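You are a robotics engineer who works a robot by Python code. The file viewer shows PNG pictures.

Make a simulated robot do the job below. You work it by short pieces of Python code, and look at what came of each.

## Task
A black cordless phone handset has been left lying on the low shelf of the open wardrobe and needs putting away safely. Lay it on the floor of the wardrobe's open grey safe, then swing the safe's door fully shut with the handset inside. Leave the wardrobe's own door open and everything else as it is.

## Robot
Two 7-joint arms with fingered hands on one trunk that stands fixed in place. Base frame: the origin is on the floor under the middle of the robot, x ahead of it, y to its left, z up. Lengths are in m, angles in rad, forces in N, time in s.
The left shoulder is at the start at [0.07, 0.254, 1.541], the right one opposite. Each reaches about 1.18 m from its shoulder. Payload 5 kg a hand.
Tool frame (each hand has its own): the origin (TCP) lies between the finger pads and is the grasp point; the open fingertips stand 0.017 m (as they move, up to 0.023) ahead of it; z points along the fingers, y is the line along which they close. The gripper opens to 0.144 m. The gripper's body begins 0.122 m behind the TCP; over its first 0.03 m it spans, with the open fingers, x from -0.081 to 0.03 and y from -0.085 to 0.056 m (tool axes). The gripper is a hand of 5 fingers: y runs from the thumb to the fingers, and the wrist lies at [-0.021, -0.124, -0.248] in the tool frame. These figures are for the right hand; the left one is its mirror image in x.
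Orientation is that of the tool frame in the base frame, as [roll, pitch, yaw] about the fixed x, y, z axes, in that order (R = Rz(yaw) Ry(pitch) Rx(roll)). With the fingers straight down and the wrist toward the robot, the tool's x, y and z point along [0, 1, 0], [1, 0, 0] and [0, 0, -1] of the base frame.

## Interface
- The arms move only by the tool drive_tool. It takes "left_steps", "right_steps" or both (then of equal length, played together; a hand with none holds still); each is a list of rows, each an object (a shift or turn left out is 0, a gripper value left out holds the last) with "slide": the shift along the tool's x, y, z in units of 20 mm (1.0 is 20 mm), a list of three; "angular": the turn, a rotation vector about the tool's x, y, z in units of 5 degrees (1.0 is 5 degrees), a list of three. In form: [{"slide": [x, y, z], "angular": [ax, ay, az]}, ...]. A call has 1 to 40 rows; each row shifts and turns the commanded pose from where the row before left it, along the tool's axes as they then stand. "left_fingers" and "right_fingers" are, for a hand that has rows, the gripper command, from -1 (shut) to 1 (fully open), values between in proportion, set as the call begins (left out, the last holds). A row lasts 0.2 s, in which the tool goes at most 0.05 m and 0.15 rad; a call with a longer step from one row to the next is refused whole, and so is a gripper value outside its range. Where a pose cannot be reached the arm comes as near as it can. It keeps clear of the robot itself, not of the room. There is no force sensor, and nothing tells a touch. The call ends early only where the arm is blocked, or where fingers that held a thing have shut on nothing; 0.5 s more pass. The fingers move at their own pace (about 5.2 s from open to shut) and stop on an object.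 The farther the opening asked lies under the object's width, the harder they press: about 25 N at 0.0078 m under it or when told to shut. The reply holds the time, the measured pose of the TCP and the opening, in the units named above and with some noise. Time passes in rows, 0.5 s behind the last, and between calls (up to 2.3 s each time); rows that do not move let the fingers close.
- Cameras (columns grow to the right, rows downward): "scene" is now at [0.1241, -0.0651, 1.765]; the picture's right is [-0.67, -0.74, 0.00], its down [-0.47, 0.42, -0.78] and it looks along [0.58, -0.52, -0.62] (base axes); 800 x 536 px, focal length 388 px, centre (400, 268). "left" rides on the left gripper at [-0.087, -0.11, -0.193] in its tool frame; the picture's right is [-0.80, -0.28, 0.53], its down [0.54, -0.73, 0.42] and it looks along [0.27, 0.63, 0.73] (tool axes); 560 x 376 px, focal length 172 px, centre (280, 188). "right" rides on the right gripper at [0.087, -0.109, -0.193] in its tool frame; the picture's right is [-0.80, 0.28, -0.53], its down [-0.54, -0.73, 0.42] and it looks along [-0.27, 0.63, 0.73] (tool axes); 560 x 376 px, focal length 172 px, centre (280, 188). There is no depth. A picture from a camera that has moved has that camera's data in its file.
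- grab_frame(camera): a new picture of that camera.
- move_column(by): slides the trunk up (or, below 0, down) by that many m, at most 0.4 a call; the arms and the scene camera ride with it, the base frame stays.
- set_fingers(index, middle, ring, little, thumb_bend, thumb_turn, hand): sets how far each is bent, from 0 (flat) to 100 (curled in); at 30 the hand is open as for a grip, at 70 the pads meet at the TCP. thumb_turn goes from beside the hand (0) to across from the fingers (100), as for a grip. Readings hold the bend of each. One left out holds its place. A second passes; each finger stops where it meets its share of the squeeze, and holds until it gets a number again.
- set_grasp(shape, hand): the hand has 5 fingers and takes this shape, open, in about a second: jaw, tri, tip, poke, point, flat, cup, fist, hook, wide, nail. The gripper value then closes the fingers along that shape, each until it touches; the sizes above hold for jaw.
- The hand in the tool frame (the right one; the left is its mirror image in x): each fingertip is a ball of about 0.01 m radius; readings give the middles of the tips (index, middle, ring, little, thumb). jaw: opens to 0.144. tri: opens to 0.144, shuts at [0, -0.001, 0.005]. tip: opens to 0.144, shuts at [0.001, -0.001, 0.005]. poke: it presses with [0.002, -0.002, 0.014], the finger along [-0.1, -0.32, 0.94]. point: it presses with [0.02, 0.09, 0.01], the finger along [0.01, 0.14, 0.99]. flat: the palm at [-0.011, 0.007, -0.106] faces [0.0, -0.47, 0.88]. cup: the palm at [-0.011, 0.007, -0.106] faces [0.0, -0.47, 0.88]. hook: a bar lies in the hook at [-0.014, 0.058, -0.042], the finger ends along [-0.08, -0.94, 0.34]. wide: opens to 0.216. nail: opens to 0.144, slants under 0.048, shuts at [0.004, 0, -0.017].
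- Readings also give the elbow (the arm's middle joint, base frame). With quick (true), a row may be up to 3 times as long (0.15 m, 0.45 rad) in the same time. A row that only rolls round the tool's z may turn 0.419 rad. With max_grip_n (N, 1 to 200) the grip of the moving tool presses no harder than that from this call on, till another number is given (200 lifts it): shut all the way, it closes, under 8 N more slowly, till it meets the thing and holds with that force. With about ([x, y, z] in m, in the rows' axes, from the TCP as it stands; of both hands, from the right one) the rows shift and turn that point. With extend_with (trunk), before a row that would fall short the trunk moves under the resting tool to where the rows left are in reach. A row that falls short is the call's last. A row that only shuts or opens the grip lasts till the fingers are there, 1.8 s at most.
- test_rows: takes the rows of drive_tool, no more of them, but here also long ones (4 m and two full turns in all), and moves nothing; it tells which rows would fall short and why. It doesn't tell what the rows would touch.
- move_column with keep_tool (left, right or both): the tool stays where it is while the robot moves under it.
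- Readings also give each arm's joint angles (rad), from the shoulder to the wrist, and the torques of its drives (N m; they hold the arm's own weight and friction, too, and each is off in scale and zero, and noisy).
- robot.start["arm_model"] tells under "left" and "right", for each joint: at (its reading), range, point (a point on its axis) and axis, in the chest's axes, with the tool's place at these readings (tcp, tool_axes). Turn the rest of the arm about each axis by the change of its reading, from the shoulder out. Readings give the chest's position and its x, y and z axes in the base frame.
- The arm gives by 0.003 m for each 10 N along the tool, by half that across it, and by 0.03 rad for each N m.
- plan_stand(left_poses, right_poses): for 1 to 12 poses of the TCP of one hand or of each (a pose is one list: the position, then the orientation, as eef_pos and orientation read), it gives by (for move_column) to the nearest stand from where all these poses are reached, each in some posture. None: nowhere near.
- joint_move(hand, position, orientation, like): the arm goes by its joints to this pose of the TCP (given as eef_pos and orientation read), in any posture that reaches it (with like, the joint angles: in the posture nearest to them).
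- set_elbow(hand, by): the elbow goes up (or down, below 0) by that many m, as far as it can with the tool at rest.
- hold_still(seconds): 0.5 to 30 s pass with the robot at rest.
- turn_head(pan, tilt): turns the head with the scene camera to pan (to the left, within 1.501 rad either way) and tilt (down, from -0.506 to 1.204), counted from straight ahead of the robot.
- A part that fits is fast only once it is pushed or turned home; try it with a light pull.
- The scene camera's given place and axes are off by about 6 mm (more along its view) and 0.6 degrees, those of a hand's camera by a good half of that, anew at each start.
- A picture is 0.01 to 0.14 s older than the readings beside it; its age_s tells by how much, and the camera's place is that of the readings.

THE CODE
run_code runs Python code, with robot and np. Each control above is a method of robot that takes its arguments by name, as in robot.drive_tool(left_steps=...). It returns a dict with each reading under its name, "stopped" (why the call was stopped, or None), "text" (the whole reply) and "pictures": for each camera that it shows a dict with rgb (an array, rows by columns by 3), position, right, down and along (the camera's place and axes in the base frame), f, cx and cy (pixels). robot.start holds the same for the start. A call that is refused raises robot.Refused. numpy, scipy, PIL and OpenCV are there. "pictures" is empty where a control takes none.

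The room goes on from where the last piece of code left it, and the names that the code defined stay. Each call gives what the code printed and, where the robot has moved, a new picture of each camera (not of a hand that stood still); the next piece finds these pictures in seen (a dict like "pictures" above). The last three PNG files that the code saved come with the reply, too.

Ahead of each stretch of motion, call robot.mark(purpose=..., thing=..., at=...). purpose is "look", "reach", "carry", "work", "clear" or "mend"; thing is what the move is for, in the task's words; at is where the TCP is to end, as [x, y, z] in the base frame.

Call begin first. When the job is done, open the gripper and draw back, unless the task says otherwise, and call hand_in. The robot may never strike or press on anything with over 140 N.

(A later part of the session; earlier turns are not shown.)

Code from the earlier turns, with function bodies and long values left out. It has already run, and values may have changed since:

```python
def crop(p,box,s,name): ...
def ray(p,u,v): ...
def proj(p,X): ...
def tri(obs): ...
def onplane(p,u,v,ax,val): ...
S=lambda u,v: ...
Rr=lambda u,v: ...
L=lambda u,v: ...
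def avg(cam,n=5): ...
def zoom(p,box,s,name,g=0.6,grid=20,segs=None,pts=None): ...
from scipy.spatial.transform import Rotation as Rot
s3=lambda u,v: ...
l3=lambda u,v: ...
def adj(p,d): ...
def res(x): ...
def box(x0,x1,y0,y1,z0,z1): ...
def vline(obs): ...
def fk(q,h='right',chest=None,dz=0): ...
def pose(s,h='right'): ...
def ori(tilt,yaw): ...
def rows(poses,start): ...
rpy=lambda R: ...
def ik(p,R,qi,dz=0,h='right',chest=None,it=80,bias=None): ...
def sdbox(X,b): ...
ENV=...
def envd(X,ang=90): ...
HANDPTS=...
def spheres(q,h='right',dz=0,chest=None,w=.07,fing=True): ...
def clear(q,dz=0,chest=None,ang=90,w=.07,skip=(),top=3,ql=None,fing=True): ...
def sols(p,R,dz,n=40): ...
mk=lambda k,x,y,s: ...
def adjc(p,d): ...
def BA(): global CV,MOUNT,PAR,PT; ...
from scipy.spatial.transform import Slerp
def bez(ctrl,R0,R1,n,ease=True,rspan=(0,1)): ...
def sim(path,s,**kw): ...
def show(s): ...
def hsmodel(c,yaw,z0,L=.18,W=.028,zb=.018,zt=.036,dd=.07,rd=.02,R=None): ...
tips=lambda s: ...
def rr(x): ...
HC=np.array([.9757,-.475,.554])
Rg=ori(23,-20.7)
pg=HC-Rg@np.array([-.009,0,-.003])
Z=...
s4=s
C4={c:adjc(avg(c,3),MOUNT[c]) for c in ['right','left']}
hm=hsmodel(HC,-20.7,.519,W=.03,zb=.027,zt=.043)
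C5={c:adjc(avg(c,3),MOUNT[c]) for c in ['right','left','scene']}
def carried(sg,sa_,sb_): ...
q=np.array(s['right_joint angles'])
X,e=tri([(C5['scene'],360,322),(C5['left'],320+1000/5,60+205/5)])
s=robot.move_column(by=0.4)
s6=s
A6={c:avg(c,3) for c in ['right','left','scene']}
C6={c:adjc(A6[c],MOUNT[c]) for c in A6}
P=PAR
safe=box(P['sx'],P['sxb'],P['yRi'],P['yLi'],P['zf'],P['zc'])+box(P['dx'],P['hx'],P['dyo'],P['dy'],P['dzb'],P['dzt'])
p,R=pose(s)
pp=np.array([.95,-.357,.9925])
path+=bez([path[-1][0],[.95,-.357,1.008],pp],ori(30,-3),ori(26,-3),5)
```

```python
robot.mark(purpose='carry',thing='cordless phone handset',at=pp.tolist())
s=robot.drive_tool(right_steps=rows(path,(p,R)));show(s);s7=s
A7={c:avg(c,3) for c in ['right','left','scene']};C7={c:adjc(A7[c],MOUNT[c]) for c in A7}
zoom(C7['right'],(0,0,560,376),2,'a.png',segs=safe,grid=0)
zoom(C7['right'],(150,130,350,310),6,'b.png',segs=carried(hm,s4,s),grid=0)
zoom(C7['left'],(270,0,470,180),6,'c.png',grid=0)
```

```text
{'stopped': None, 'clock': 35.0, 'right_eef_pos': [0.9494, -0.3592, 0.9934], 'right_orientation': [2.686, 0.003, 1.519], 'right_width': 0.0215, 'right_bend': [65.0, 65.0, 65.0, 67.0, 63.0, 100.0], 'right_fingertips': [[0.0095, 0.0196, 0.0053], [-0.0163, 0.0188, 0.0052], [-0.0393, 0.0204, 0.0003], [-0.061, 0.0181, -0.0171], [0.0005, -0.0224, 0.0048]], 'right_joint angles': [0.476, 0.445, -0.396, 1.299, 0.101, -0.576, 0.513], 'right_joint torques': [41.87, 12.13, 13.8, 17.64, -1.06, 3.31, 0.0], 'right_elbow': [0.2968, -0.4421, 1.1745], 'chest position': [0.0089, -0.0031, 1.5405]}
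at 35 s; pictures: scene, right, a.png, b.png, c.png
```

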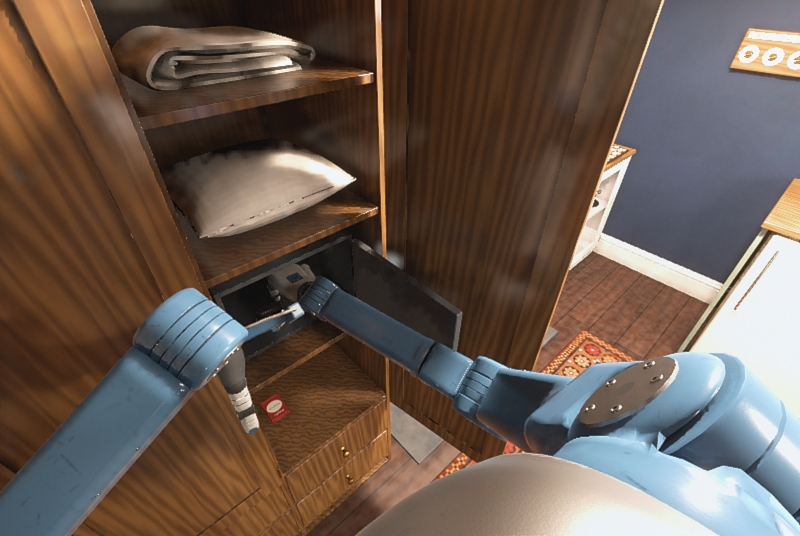

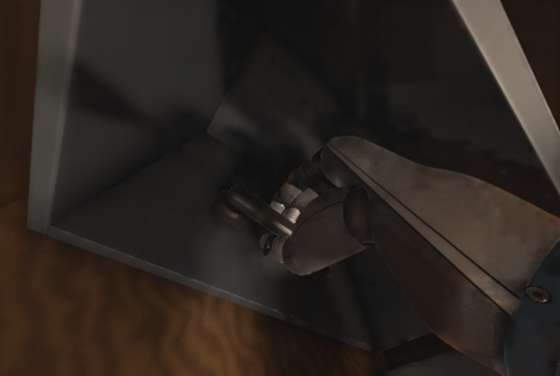

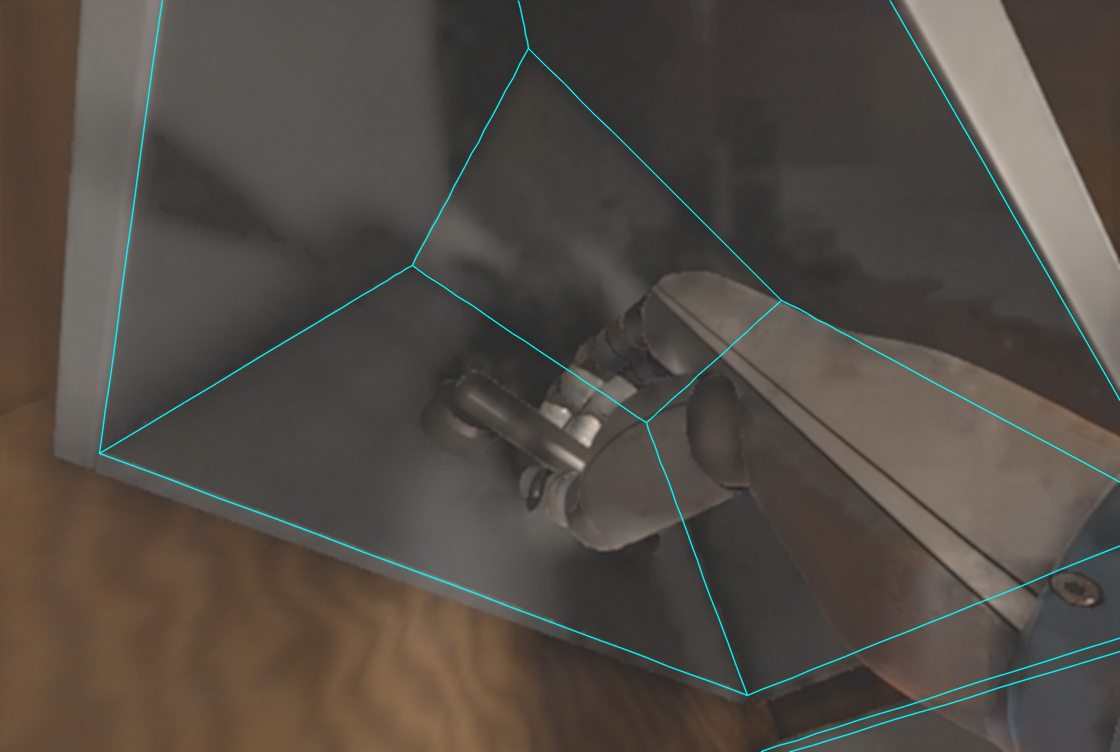

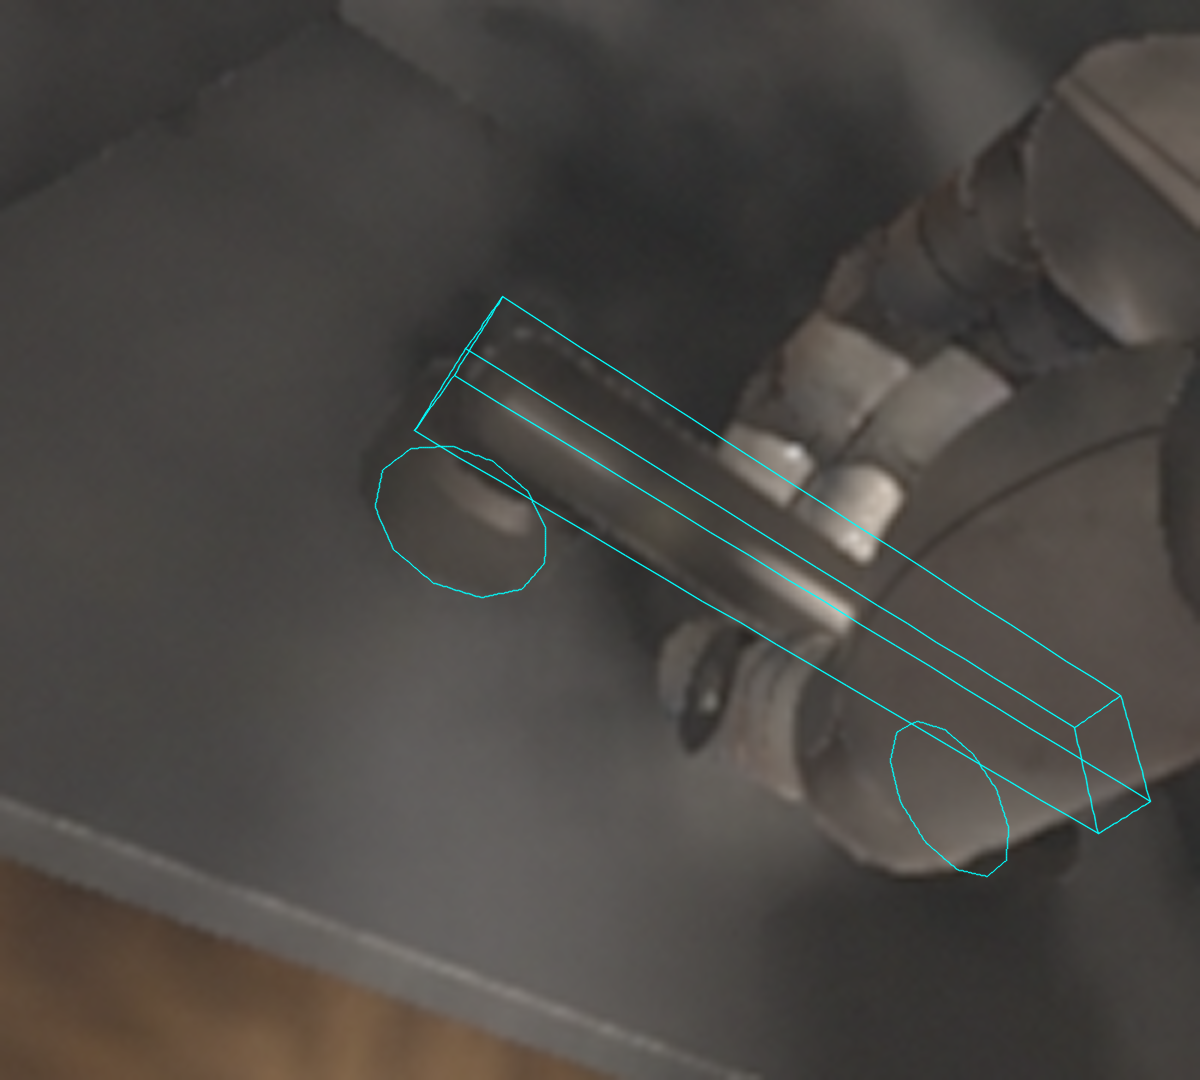

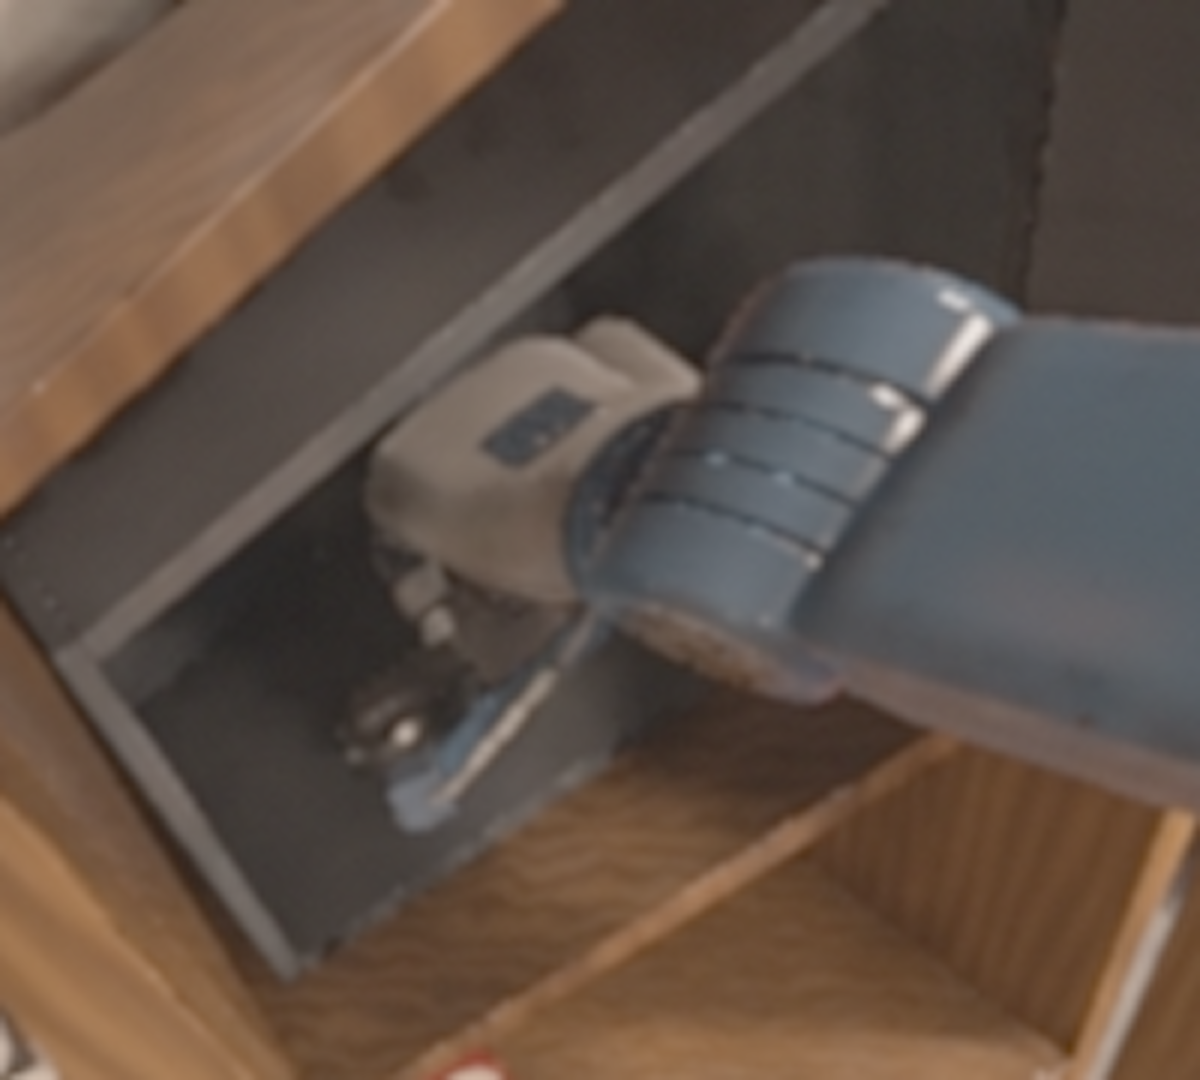

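```python
HINGE=np.array([.8445,-.555,0])
def envd(X,ang=90):
    out={k:sdbox(X,b) for k,b in ENV.items()}
    Rz=Rot.from_euler('z',ang,degrees=True).as_matrix()
    out['sdoor']=sdbox((X-HINGE)@Rz,(0,.018,0,.378,.953,1.187))
    Rz=Rot.from_euler('z',9.6,degrees=True).as_matrix()
    out['wdoor']=sdbox((X-[.678,-.586,0])@Rz,(-.365,.07,-.06,0,.5,2.1))
    return out
TIP=np.array([.02,.0886,0.0])
POINT=[([.02,.08,-.045],.012),([.015,.06,-.075],.013),([.012,.035,-.1],.022),([-.06,.03,-.11],.022),([-.016,.005,-.035],.015),([-.04,.005,-.035],.015),([-.068,.008,-.045],.013),([0,-.02,-.03],.013),([.02,-.05,-.07],.018)]+HANDPTS
def handclear(p,R,ang,tip=False):
    H=POINT+([(TIP,.01),(TIP+[0,-.003,-.02],.01)] if tip else [])
    X=np.array([p+R@np.array(a) for a,_ in H]);r=np.array([b for _,b in H])
    return sorted((round(float((d-r).min()),3),k,int((d-r).argmin())) for k,d in envd(X,ang).items())[:3]
def doorpt(ang,r,gap,z): return HINGE+Rot.from_euler('z',ang,degrees=True).apply([-.01-gap,r,z])
def ori3(t,y,ro): return Rot.from_euler('z',y,degrees=True).as_matrix()@Rot.from_euler('x',ro,degrees=True).as_matrix()@ori(t,0)
qs=np.array(s6['right_joint angles'])
for t,y,ro in[(55,-35,0),(55,-20,20),(55,-25,30),(55,-30,45),(65,-25,30),(65,-20,40),(45,-35,40),(60,-30,40)]:
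    R_=ori3(t,y,ro);p_=doorpt(90,.35,.018,1.155)-R_@TIP;q,ok=ik(p_,R_,qs,chest=s6)
    print((t,y,ro),'fdir',(R_@[.01,.14,.99]).round(2),p_,handclear(p_,R_,90),handclear(p_,R_,90,True)[:2],q.round(2),ok,fk(q,chest=s6)[2][3].round(2))
for t,y,ro in[(55,0,0),(55,0,20),(60,0,30),(60,5,40),(60,-10,20)]:
    R_=ori3(t,y,ro);p_=doorpt(0,.33,0,1.155)-R_@TIP;q,ok=ik(p_,R_,qs,chest=s6)
    print((t,y,ro),'fdir',(R_@[.01,.14,.99]).round(2),p_,handclear(p_,R_,0),clear(q,0,s6,0,fing=False),q.round(2),ok)
```

```text
(55, -35, 0) fdir [ 0.74 -0.5  -0.45] [ 0.4414 -0.5702  1.0824] [(-0.005, 'sdoor', 0), (0.016, 'wdoor', 6), (0.288, 'rwall', 0)] [(-0.005, 'sdoor', 0), (0.016, 'wdoor', 6)] [-0.57 -0.18  0.59  2.2  -0.95 -0.04  1.13] True [-0.16 -0.19  1.14]
(55, -20, 20) fdir [ 0.89 -0.15 -0.42] [ 0.4488 -0.56    1.08  ] [(0.001, 'wdoor', 10), (0.012, 'sdoor', 0), (0.295, 'rwall', 0)] [(0.001, 'wdoor', 10), (0.012, 'sdoor', 0)] [-0.7   0.07  0.56  2.11 -0.32  0.11  1.07] True [-0.2  -0.3   1.17]
(55, -25, 30) fdir [ 0.91 -0.16 -0.39] [ 0.4565 -0.5443  1.0821] [(0.011, 'sdoor', 0), (0.016, 'wdoor', 10), (0.295, 'rwall', 0)] [(0.011, 'sdoor', 0), (0.016, 'wdoor', 10)] [-0.64 -0.04  0.56  2.13 -0.33  0.06  1.15] True [-0.18 -0.25  1.15]
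(55, -30, 45) fdir [ 0.94 -0.16 -0.31] [ 0.4691 -0.5254  1.0895] [(0.012, 'sdoor', 0), (0.035, 'wdoor', 10), (0.296, 'rwall', 0)] [(0.012, 'sdoor', 0), (0.024, 'wdoor', 16)] [-0.57 -0.17  0.56  2.15 -0.3   0.02  1.26] True [-0.15 -0.19  1.13]
(65, -25, 30) fdir [ 0.93 -0.26 -0.25] [ 0.4702 -0.5465  1.0755] [(0.008, 'sdoor', 0), (0.023, 'wdoor', 6), (0.296, 'rwall', 0)] [(0.008, 'sdoor', 0), (0.023, 'wdoor', 6)] [-0.47 -0.24  0.67  2.02 -0.46  0.29  1.12] True [-0.11 -0.16  1.12]
(65, -20, 40) fdir [ 0.97 -0.14 -0.22] [ 0.4717 -0.5361  1.0806] [(0.013, 'sdoor', 0), (0.021, 'wdoor', 10), (0.298, 'rwall', 0)] [(0.013, 'sdoor', 0), (0.021, 'wdoor', 10)] [-0.54 -0.14  0.6   2.02 -0.27  0.26  1.17] True [-0.14 -0.2   1.13]
(45, -35, 40) fdir [ 0.88 -0.14 -0.45] [ 0.4575 -0.5266  1.0942] [(0.011, 'sdoor', 0), (0.032, 'wdoor', 10), (0.294, 'rwall', 0)] [(0.011, 'sdoor', 0), (0.024, 'wdoor', 16)] [-0.66 -0.04  0.51  2.25 -0.28 -0.2   1.26] True [-0.19 -0.25  1.15]
(60, -30, 40) fdir [ 0.93 -0.25 -0.28] [ 0.4731 -0.5314  1.0834] [(0.009, 'sdoor', 0), (0.039, 'wdoor', 10), (0.296, 'rwall', 0)] [(0.009, 'sdoor', 0), (0.024, 'wdoor', 16)] [-0.49 -0.27  0.62  2.1  -0.43  0.13  1.22] True [-0.12 -0.15  1.12]
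(55, 0, 0) fdir [ 0.89  0.01 -0.45] [ 0.7837 -0.245   1.0824] [(0.04, 'sdoor', 0), (0.053, 'lwall', 0), (0.055, 'stop', 0)] [(0.066, 'lwall', 'hand0'), (0.068, 'ldoor', 'hand0'), (0.097, 'up', 'hand1')] [-0.05  0.16 -0.11  1.83 -0.61 -0.21  0.75] True
(55, 0, 20) fdir [ 0.89  0.16 -0.42] [ 0.7837 -0.219   1.08  ] [(0.04, 'sdoor', 0), (0.044, 'ldoor', 8), (0.048, 'lwall', 7)] [(0.068, 'lwall', 'hand0'), (0.07, 'ldoor', 'hand0'), (0.077, 'Lhand10', 'hand5')] [-0.06  0.06 -0.05  1.8  -0.46 -0.16  0.86] True
(60, 0, 30) fdir [ 0.93  0.2  -0.32] [ 0.7902 -0.204   1.0786] [(0.027, 'ldoor', 8), (0.03, 'lwall', 7), (0.041, 'sdoor', 0)] [(0.053, 'ldoor', 'hand4'), (0.064, 'lwall', 'hand0'), (0.079, 'Lhand10', 'hand5')] [-0.06 -0.1   0.05  1.73 -0.49  0.01  0.92] True
(60, 5, 40) fdir [ 0.9   0.33 -0.28] [ 0.7874 -0.195   1.0834] [(0.025, 'lwall', 7), (0.029, 'ldoor', 8), (0.04, 'sdoor', 0)] [(0.056, 'ldoor', 'hand4'), (0.07, 'Lhand10', 'hand5'), (0.07, 'lwall', 'hand0')] [-0.06 -0.   -0.01  1.73 -0.25 -0.01  0.95] True
(60, -10, 20) fdir [ 0.94 -0.03 -0.35] [ 0.7922 -0.21    1.0761] [(0.015, 'ldoor', 8), (0.03, 'lwall', 7), (0.042, 'sdoor', 0)] [(0.042, 'ldoor', 'hand4'), (0.048, 'lwall', 'hand0'), (0.085, 'Lhand7', 'hand2')] [-0.02 -0.39  0.24  1.72 -0.96  0.1   0.95] True
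at 35 s; pictures: none, as the robot has not moved
```

```python
p,R=pose(s)
path=bez([p,p+[-.002,0,.016],[.941,-.359,1.02]],R,ori(35,-3),4,ease=False)
path+=bez([path[-1][0],[.93,-.359,1.024],[.84,-.36,1.024]],ori(35,-3),ori(41,-4),5,ease=False,rspan=(0,.6))
path+=bez([path[-1][0],[.76,-.362,1.028],[.69,-.375,1.045]],ori(41,-4),ori3(42,-12,8),5,ease=False)
sim(path,s,w=.058)
for a,b in path[:8]:print((a+b@[0,.039,.006]).round(3),(a+b@[0,-.039,.004]).round(3))
robot.mark(purpose='clear',thing='cordless phone handset',at=path[-1][0].tolist())
s=robot.drive_tool(right_steps=[Z],right_fingers=-.36);show(s)
assert s['right_width']>.04
s=robot.drive_tool(right_steps=rows(path,(p,R)),right_fingers=-.18);show(s);s8=s
A8={c:avg(c,3) for c in ['right','left','scene']};C8={c:adjc(A8[c],MOUNT[c]) for c in A8}
hs=carried(hm,s4,s7)
zoom(C8['right'],(100,40,400,300),4,'a.png',segs=safe+hs,grid=0)
zoom(C8['left'],(270,0,470,180),6,'c.png',grid=0)
```

```text
sim [((0.006, 'sfloor', 'hand10'), 0, True), ((0.012, 'sfloor', 'hand10'), 1, True), ((0.016, 'stop', 'hand2'), 2, True)] True [-0.24  0.25  0.06  2.   -0.3  -0.45  0.7 ] [-0.0005 -0.3696  1.0924]
[ 0.985 -0.361  1.014] [ 0.916 -0.358  0.978]
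[ 0.983 -0.361  1.022] [ 0.915 -0.358  0.984]
[ 0.98  -0.361  1.03 ] [ 0.914 -0.358  0.989]
[ 0.976 -0.361  1.037] [ 0.911 -0.357  0.994]
[ 0.956 -0.361  1.041] [ 0.892 -0.357  0.996]
[ 0.935 -0.362  1.043] [ 0.873 -0.358  0.996]
[ 0.914 -0.362  1.045] [ 0.854 -0.358  0.995]
[ 0.894 -0.362  1.045] [ 0.833 -0.358  0.995]
{'stopped': None, 'clock': 36.7, 'right_eef_pos': [0.9501, -0.3582, 0.9945], 'right_orientation': [2.686, 0.003, 1.519], 'right_width': 0.047, 'right_bend': [57.0, 58.0, 57.0, 57.0, 56.0, 100.0], 'right_fingertips': [[0.0092, 0.0332, 0.006], [-0.0154, 0.0325, 0.0056], [-0.0392, 0.0331, -0.0003], [-0.0603, 0.0358, -0.0173], [0.0001, -0.0339, 0.0045]], 'right_joint angles': [0.478, 0.445, -0.396, 1.297, 0.103, -0.576, 0.511], 'right_joint torques': [36.98, 12.55, 10.52, 14.8, -0.65, 1.95, -0.12], 'right_elbow': [0.2962, -0.4435, 1.1763], 'chest position': [0.0086, -0.0028, 1.5405]}
{'stopped': None, 'clock': 40.8, 'right_eef_pos': [0.6909, -0.3723, 1.0454], 'right_orientation': [2.415, -0.14, 1.362], 'right_width': 0.0587, 'right_bend': [54.0, 54.0, 54.0, 54.0, 54.0, 100.0], 'right_fingertips': [[0.0096, 0.0387, 0.0054], [-0.0163, 0.0403, 0.0049], [-0.039, 0.0403, -0.0003], [-0.0607, 0.0431, -0.0166], [-0.0003, -0.0406, 0.0038]], 'right_joint angles': [-0.237, 0.253, 0.049, 2.016, -0.297, -0.466, 0.702], 'right_joint torques': [13.71, 10.61, 7.16, 19.54, -0.83, 2.96, -0.09], 'right_elbow': [-0.0026, -0.3705, 1.0931], 'chest position': [0.0072, -0.0019, 1.5412]}
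at 41 s; pictures: scene, right, a.png, c.png
```

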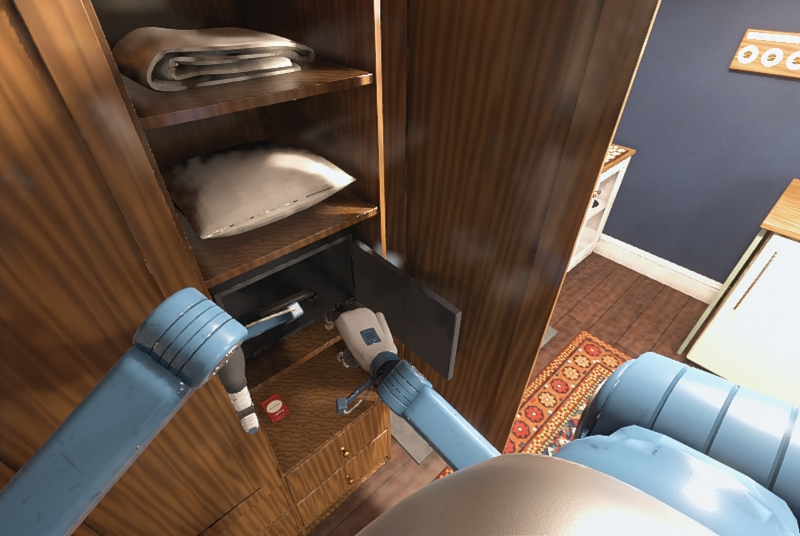

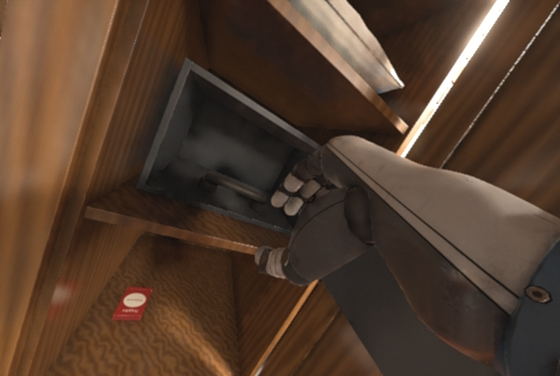

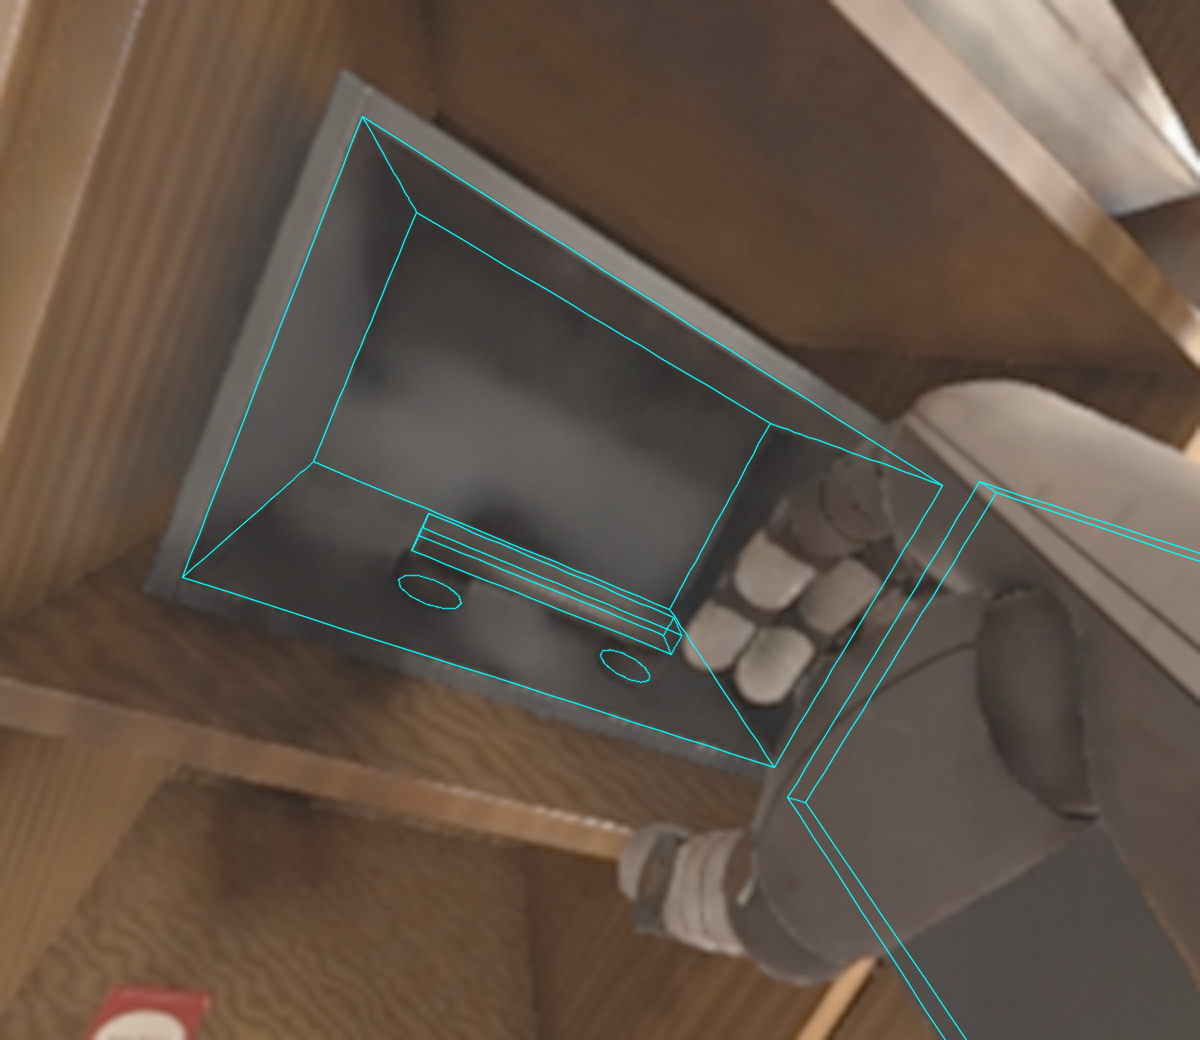

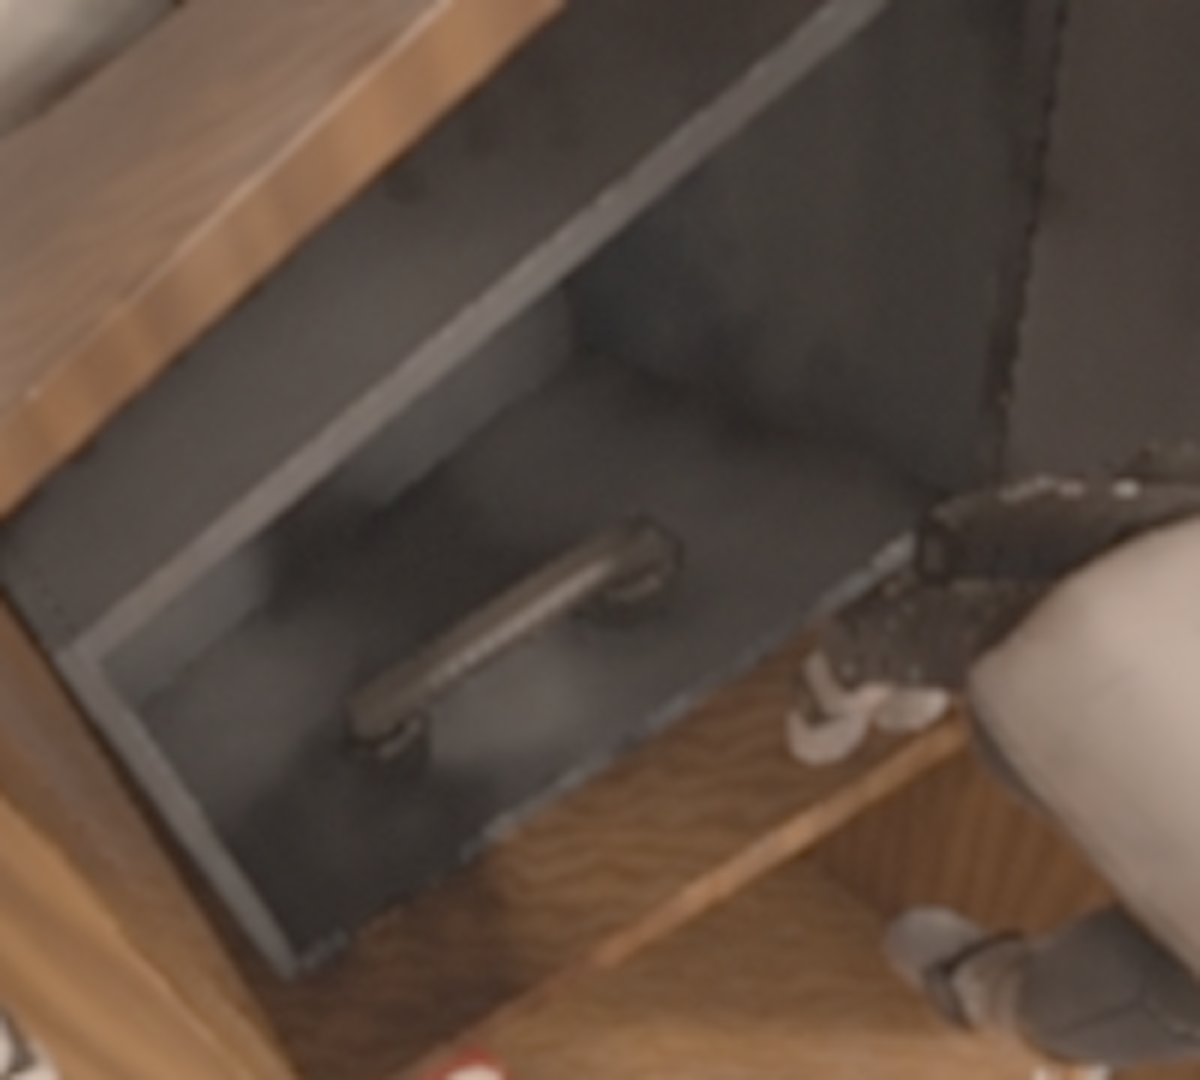

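```python
p,R=pose(s)
Rs=ori3(42,-34,35);Re=ori3(48,0,10);ZT=1.157
tcp=lambda path:[(a-b@TIP,b) for a,b in path]
t0=p+R@TIP;print(t0)
pre=np.array([.44,-.578,ZT+.005])
pa=tcp(bez([t0,[.5,-.40,1.16],[.41,-.48,1.17],pre],R,Rs,14,rspan=(0,.8)))
pb=tcp(bez([pre,[.46,-.585,ZT+.002],[.495,-.585,ZT],doorpt(90,.35,.005,ZT)],Rs,Rs,5))
def arc(a0,a1,n,ease=(1,1)):
    w=np.ones(n)
    if ease[0]:w[:3]=[.3,.5,.8]
    if ease[1]:w[-4:]=[.8,.6,.4,.2]
    o=[];sl=Slerp([0,1],Rot.from_matrix([Rs,Re]))
    for a in a0+(a1-a0)*np.cumsum(w)/w.sum():
        u=np.clip((90-a)/90,0,1);o.append((doorpt(a,.35-.012*u,0,ZT),sl(np.clip((u-.1)/.75,0,1)).as_matrix(),a))
    return o
ar=arc(90,0,21);pc=tcp([a[:2] for a in ar])
q=np.array(s['right_joint angles'])
for (a,b),an in zip(pa+pb+pc,[90]*19+[a[2] for a in ar]):
    q,ok=ik(a,b,q,chest=s);print(round(an),(a+b@TIP).round(3),handclear(a,b,an,an==90)[:2],q.round(2),ok,fk(q,chest=s)[2][3].round(2),clear(q,0,s,an,fing=False,top=1))
print(robot.test_rows(right_steps=rows(pa+pb+pc,(p,R)))['text'])
```

```text
[ 0.7581 -0.3747  1.1065]
90 [ 0.744 -0.376  1.109] [(0.08, 'sdoor', 10), (0.123, 'stop', 16)] [-0.26  0.23  0.07  2.03 -0.31 -0.46  0.71] True [-0.01 -0.36  1.09] [(0.08, 'sdoor', 'hand1')]
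90 [ 0.717 -0.379  1.115] [(0.08, 'sdoor', 10), (0.143, 'wdoor', 10)] [-0.32  0.18  0.1   2.08 -0.32 -0.44  0.73] True [-0.04 -0.34  1.09] [(0.08, 'sdoor', 'hand1')]
90 [ 0.683 -0.384  1.122] [(0.079, 'sdoor', 10), (0.148, 'wdoor', 10)] [-0.39  0.12  0.13  2.14 -0.34 -0.42  0.75] True [-0.07 -0.31  1.1 ] [(0.079, 'sdoor', 'hand1')]
90 [ 0.649 -0.39   1.128] [(0.077, 'sdoor', 10), (0.152, 'wdoor', 10)] [-0.46  0.07  0.16  2.2  -0.35 -0.39  0.78] True [-0.1  -0.29  1.11] [(0.077, 'sdoor', 'hand1')]
90 [ 0.616 -0.398  1.135] [(0.074, 'sdoor', 10), (0.155, 'wdoor', 10)] [-0.52  0.01  0.19  2.25 -0.35 -0.36  0.8 ] True [-0.13 -0.26  1.12] [(0.074, 'sdoor', 'hand1')]
90 [ 0.582 -0.407  1.141] [(0.073, 'sdoor', 10), (0.157, 'wdoor', 10)] [-0.59 -0.05  0.22  2.29 -0.35 -0.32  0.83] True [-0.16 -0.24  1.13] [(0.073, 'sdoor', 'hand1')]
90 [ 0.55  -0.419  1.147] [(0.082, 'sdoor', 10), (0.156, 'wdoor', 10)] [-0.65 -0.09  0.26  2.33 -0.34 -0.29  0.86] True [-0.19 -0.22  1.15] [(0.082, 'sdoor', 'hand1')]
90 [ 0.518 -0.433  1.153] [(0.091, 'sdoor', 6), (0.153, 'wdoor', 10)] [-0.71 -0.14  0.29  2.37 -0.32 -0.25  0.9 ] True [-0.21 -0.2   1.17] [(0.096, 'sdoor', 'hand1')]
90 [ 0.489 -0.451  1.158] [(0.076, 'sdoor', 16), (0.146, 'wdoor', 10)] [-0.77 -0.17  0.33  2.39 -0.28 -0.21  0.94] True [-0.23 -0.19  1.19] [(0.113, 'sdoor', 'hand1')]
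90 [ 0.462 -0.474  1.162] [(0.053, 'sdoor', 16), (0.133, 'wdoor', 10)] [-0.81 -0.18  0.38  2.4  -0.24 -0.19  0.98] True [-0.24 -0.18  1.2 ] [(0.121, 'sdoor', 'hand0')]
90 [ 0.443 -0.503  1.164] [(0.031, 'sdoor', 16), (0.111, 'wdoor', 16)] [-0.83 -0.17  0.43  2.4  -0.19 -0.18  1.03] True [-0.25 -0.19  1.21] [(0.112, 'wdoor', 'hand1')]
90 [ 0.435 -0.537  1.164] [(0.022, 'sdoor', 16), (0.079, 'wdoor', 16)] [-0.85 -0.1   0.49  2.38 -0.14 -0.17  1.07] True [-0.26 -0.22  1.21] [(0.08, 'wdoor', 'hand1')]
90 [ 0.437 -0.564  1.163] [(0.021, 'sdoor', 16), (0.052, 'wdoor', 16)] [-0.84 -0.04  0.53  2.35 -0.11 -0.18  1.1 ] True [-0.26 -0.25  1.21] [(0.053, 'wdoor', 'hand1')]
90 [ 0.44  -0.578  1.162] [(0.025, 'sdoor', 16), (0.038, 'wdoor', 16)] [-0.83 -0.01  0.55  2.33 -0.09 -0.18  1.11] True [-0.25 -0.26  1.2 ] [(0.039, 'wdoor', 'hand1')]
90 [ 0.447 -0.58   1.161] [(0.022, 'sdoor', 16), (0.034, 'wdoor', 16)] [-0.82 -0.    0.55  2.32 -0.1  -0.19  1.11] True [-0.25 -0.27  1.2 ] [(0.035, 'wdoor', 'hand1')]
90 [ 0.461 -0.582  1.16 ] [(0.018, 'sdoor', 16), (0.03, 'wdoor', 16)] [-0.78  0.01  0.54  2.31 -0.1  -0.21  1.11] True [-0.24 -0.28  1.19] [(0.031, 'wdoor', 'hand1')]
90 [ 0.479 -0.582  1.158] [(0.015, 'sdoor', 17), (0.027, 'wdoor', 16)] [-0.74  0.02  0.53  2.3  -0.11 -0.24  1.1 ] True [-0.22 -0.28  1.18] [(0.028, 'wdoor', 'hand1')]
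90 [ 0.492 -0.576  1.157] [(0.008, 'sdoor', 0), (0.03, 'wdoor', 16)] [-0.71  0.02  0.51  2.29 -0.12 -0.26  1.09] True [-0.21 -0.28  1.17] [(0.031, 'wdoor', 'hand1')]
90 [ 0.495 -0.57   1.157] [(0.002, 'sdoor', 0), (0.036, 'wdoor', 16)] [-0.7   0.01  0.5   2.3  -0.13 -0.27  1.08] True [-0.21 -0.27  1.17] [(0.037, 'wdoor', 'hand1')]
88 [ 0.495 -0.556  1.157] [(-0.0, 'sdoor', 0), (0.051, 'wdoor', 10)] [-0.7  -0.02  0.48  2.31 -0.15 -0.27  1.07] True [-0.21 -0.26  1.16] [(0.051, 'wdoor', 'hand1')]
86 [ 0.495 -0.54   1.157] [(0.0, 'sdoor', 0), (0.066, 'wdoor', 10)] [-0.7  -0.06  0.46  2.33 -0.18 -0.27  1.05] True [-0.21 -0.24  1.16] [(0.057, 'sdoor', 'hand0')]
82 [ 0.498 -0.515  1.157] [(0.002, 'sdoor', 0), (0.09, 'wdoor', 10)] [-0.7  -0.11  0.42  2.34 -0.21 -0.27  1.03] True [-0.2  -0.22  1.16] [(0.058, 'sdoor', 'hand0')]
77 [ 0.503 -0.485  1.157] [(0.004, 'sdoor', 0), (0.114, 'wdoor', 10)] [-0.71 -0.13  0.38  2.35 -0.25 -0.24  0.99] True [-0.21 -0.2   1.17] [(0.059, 'sdoor', 'hand0')]
72 [ 0.512 -0.455  1.157] [(0.007, 'sdoor', 0), (0.136, 'wdoor', 10)] [-0.71 -0.14  0.33  2.35 -0.28 -0.22  0.96] True [-0.21 -0.2   1.17] [(0.06, 'sdoor', 'hand0')]
66 [ 0.522 -0.426  1.157] [(0.011, 'sdoor', 0), (0.157, 'wdoor', 10)] [-0.71 -0.14  0.28  2.35 -0.31 -0.2   0.93] True [-0.21 -0.2   1.17] [(0.062, 'sdoor', 'hand0')]
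61 [ 0.536 -0.398  1.157] [(0.014, 'sdoor', 0), (0.176, 'wdoor', 10)] [-0.7  -0.13  0.24  2.34 -0.35 -0.19  0.89] True [-0.2  -0.2   1.16] [(0.065, 'sdoor', 'hand0')]
56 [ 0.552 -0.371  1.157] [(0.018, 'sdoor', 0), (0.193, 'wdoor', 10)] [-0.67 -0.12  0.2   2.33 -0.37 -0.2   0.86] True [-0.19 -0.2   1.16] [(0.068, 'sdoor', 'hand0')]
51 [ 0.57  -0.346  1.157] [(0.021, 'sdoor', 0), (0.209, 'wdoor', 10)] [-0.64 -0.1   0.15  2.31 -0.4  -0.21  0.83] True [-0.18 -0.21  1.15] [(0.071, 'sdoor', 'hand0')]
46 [ 0.59  -0.323  1.157] [(0.025, 'sdoor', 0), (0.223, 'wdoor', 10)] [-0.61 -0.08  0.11  2.3  -0.41 -0.23  0.81] True [-0.17 -0.22  1.14] [(0.075, 'sdoor', 'hand0')]
41 [ 0.612 -0.302  1.157] [(0.028, 'sdoor', 0), (0.209, 'up', 0)] [-0.56 -0.05  0.07  2.27 -0.43 -0.25  0.78] True [-0.15 -0.23  1.13] [(0.079, 'sdoor', 'hand0')]
36 [ 0.636 -0.283  1.157] [(0.031, 'sdoor', 0), (0.181, 'ldoor', 0)] [-0.51 -0.01  0.04  2.24 -0.43 -0.28  0.76] True [-0.12 -0.25  1.12] [(0.083, 'sdoor', 'hand0')]
31 [ 0.661 -0.266  1.157] [(0.033, 'sdoor', 0), (0.151, 'ldoor', 0)] [-0.45  0.04  0.    2.21 -0.43 -0.3   0.75] True [-0.1  -0.27  1.1 ] [(0.088, 'sdoor', 'hand0')]
26 [ 0.688 -0.251  1.157] [(0.035, 'sdoor', 0), (0.123, 'ldoor', 0)] [-0.38  0.09 -0.03  2.17 -0.41 -0.33  0.73] True [-0.07 -0.29  1.1 ] [(0.086, 'Lhand10', 'hand5')]
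20 [ 0.716 -0.239  1.157] [(0.036, 'sdoor', 0), (0.097, 'ldoor', 0)] [-0.31  0.14 -0.07  2.13 -0.39 -0.36  0.72] True [-0.04 -0.32  1.09] [(0.071, 'Lhand10', 'hand5')]
15 [ 0.745 -0.23   1.157] [(0.037, 'sdoor', 0), (0.077, 'ldoor', 0)] [-0.24  0.2  -0.1   2.08 -0.36 -0.38  0.71] True [-0.   -0.34  1.09] [(0.06, 'Lhand10', 'hand5')]
10 [ 0.774 -0.223  1.157] [(0.037, 'sdoor', 0), (0.059, 'lwall', 0)] [-0.17  0.22 -0.13  2.02 -0.35 -0.39  0.7 ] True [ 0.03 -0.35  1.08] [(0.05, 'Lhand10', 'hand5')]
6 [ 0.798 -0.219  1.157] [(0.037, 'sdoor', 0), (0.051, 'lwall', 0)] [-0.12  0.21 -0.14  1.98 -0.34 -0.39  0.7 ] True [ 0.05 -0.35  1.08] [(0.049, 'Lhand10', 'hand5')]
3 [ 0.816 -0.218  1.157] [(0.037, 'sdoor', 0), (0.05, 'lwall', 0)] [-0.08  0.21 -0.15  1.94 -0.34 -0.4   0.7 ] True [ 0.07 -0.34  1.08] [(0.053, 'Lhand10', 'hand5')]
1 [ 0.828 -0.217  1.157] [(0.037, 'sdoor', 0), (0.049, 'lwall', 0)] [-0.05  0.21 -0.15  1.91 -0.34 -0.39  0.7 ] True [ 0.08 -0.34  1.08] [(0.058, 'Lhand10', 'hand5')]
0 [ 0.834 -0.217  1.157] [(0.037, 'sdoor', 0), (0.049, 'lwall', 0)] [-0.04  0.21 -0.15  1.9  -0.33 -0.39  0.7 ] True [ 0.09 -0.34  1.08] [(0.061, 'Lhand10', 'hand5')]
every row is in reach
right fingertips at the last pose, as now bent (base frame): [[0.805, -0.222, 1.115], [0.805, -0.246, 1.112], [0.802, -0.27, 1.112], [0.791, -0.294, 1.121], [0.751, -0.22, 1.056]]
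at 41 s; pictures: scene
```

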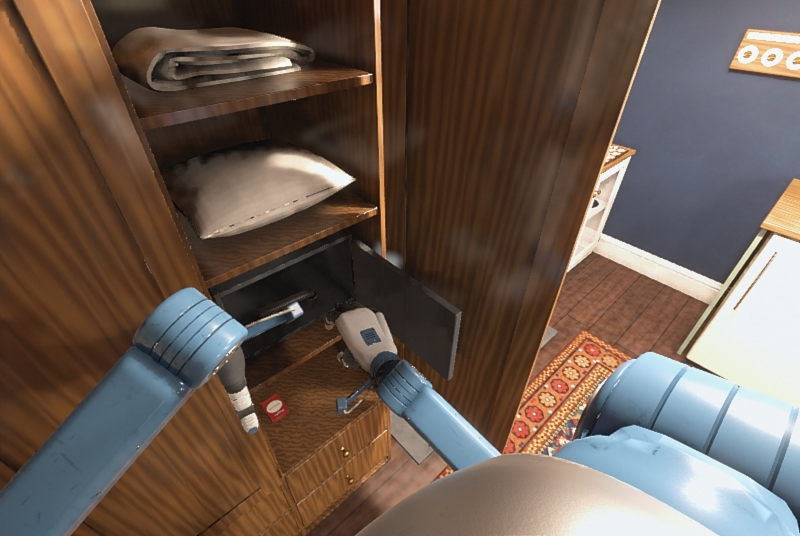

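```python
pb=tcp(bez([pre,[.46,-.585,ZT+.002],[.49,-.586,ZT],doorpt(90,.35,.011,ZT)],Rs,Rs,4))
pa=tcp(bez([t0,[.5,-.40,1.16],[.41,-.48,1.17],pre],R,Rs,15,rspan=(0,.8)))
robot.mark(purpose='reach',thing="safe's door",at=pb[-1][0].tolist())
s=robot.set_grasp(shape='point',hand='right');show(s)
ft=np.array(s['right_fingertips'][0]);print(ft,TIP)
if np.linalg.norm(ft-TIP)<.012:
    s=robot.drive_tool(right_steps=rows(pa+pb,pose(s)),max_grip_n=200);show(s)
s9=s
A9={c:avg(c,3) for c in ['right','scene']};C9={c:adjc(A9[c],MOUNT[c]) for c in A9}
print(tips(s))
zoom(C9['right'],(180,40,480,300),4,'a.png',segs=safe,pts=tips(s),grid=0)
zoom(C9['scene'],(380,260,580,460),6,'b.png',pts=tips(s),grid=0)
```

```text
{'stopped': None, 'clock': 42.4, 'right_eef_pos': [0.6894, -0.3717, 1.046], 'right_orientation': [2.416, -0.141, 1.361], 'right_width': 0.0, 'right_bend': [28.0, 97.0, 96.0, 96.0, 99.0, 62.0], 'right_fingertips': [[0.0198, 0.0898, 0.0002], [-0.0138, -0.0118, -0.076], [-0.0348, -0.0165, -0.0806], [-0.054, -0.0145, -0.0877], [0.0258, 0.0458, -0.0372]], 'right_joint angles': [-0.239, 0.25, 0.049, 2.018, -0.298, -0.466, 0.7], 'right_joint torques': [16.18, 10.0, 6.34, 18.75, -0.97, 3.03, -0.07], 'right_elbow': [-0.0057, -0.3691, 1.0919], 'chest position': [0.007, -0.0019, 1.5412]}
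[0.0198 0.0898 0.0002] [0.02   0.0886 0.    ]
{'stopped': None, 'clock': 47.3, 'right_eef_pos': [0.4521, -0.5249, 1.0962], 'right_orientation': [2.405, -0.61, 0.979], 'right_width': 0.0, 'right_bend': [28.0, 100.0, 100.0, 100.0, 99.0, 87.0], 'right_fingertips': [[0.0189, 0.0899, -0.001], [-0.014, -0.01, -0.0815], [-0.0352, -0.0133, -0.0888], [-0.053, -0.0137, -0.095], [0.0246, 0.0441, -0.0374]], 'right_joint angles': [-0.794, 0.194, 0.408, 2.295, -0.686, -0.353, 1.745], 'right_joint torques': [-5.7, 10.61, 9.03, 18.0, -1.1, 1.54, -0.01], 'right_elbow': [-0.2321, -0.356, 1.1989], 'chest position': [0.0043, -0.0017, 1.5408]}
[[ 0.4959 -0.5779  1.1571]
 [ 0.377  -0.5253  1.1322]
 [ 0.3602 -0.5371  1.1226]
 [ 0.3469 -0.5488  1.116 ]
 [ 0.4513 -0.5396  1.1573]]
at 47 s; pictures: scene, right, a.png, b.png
```

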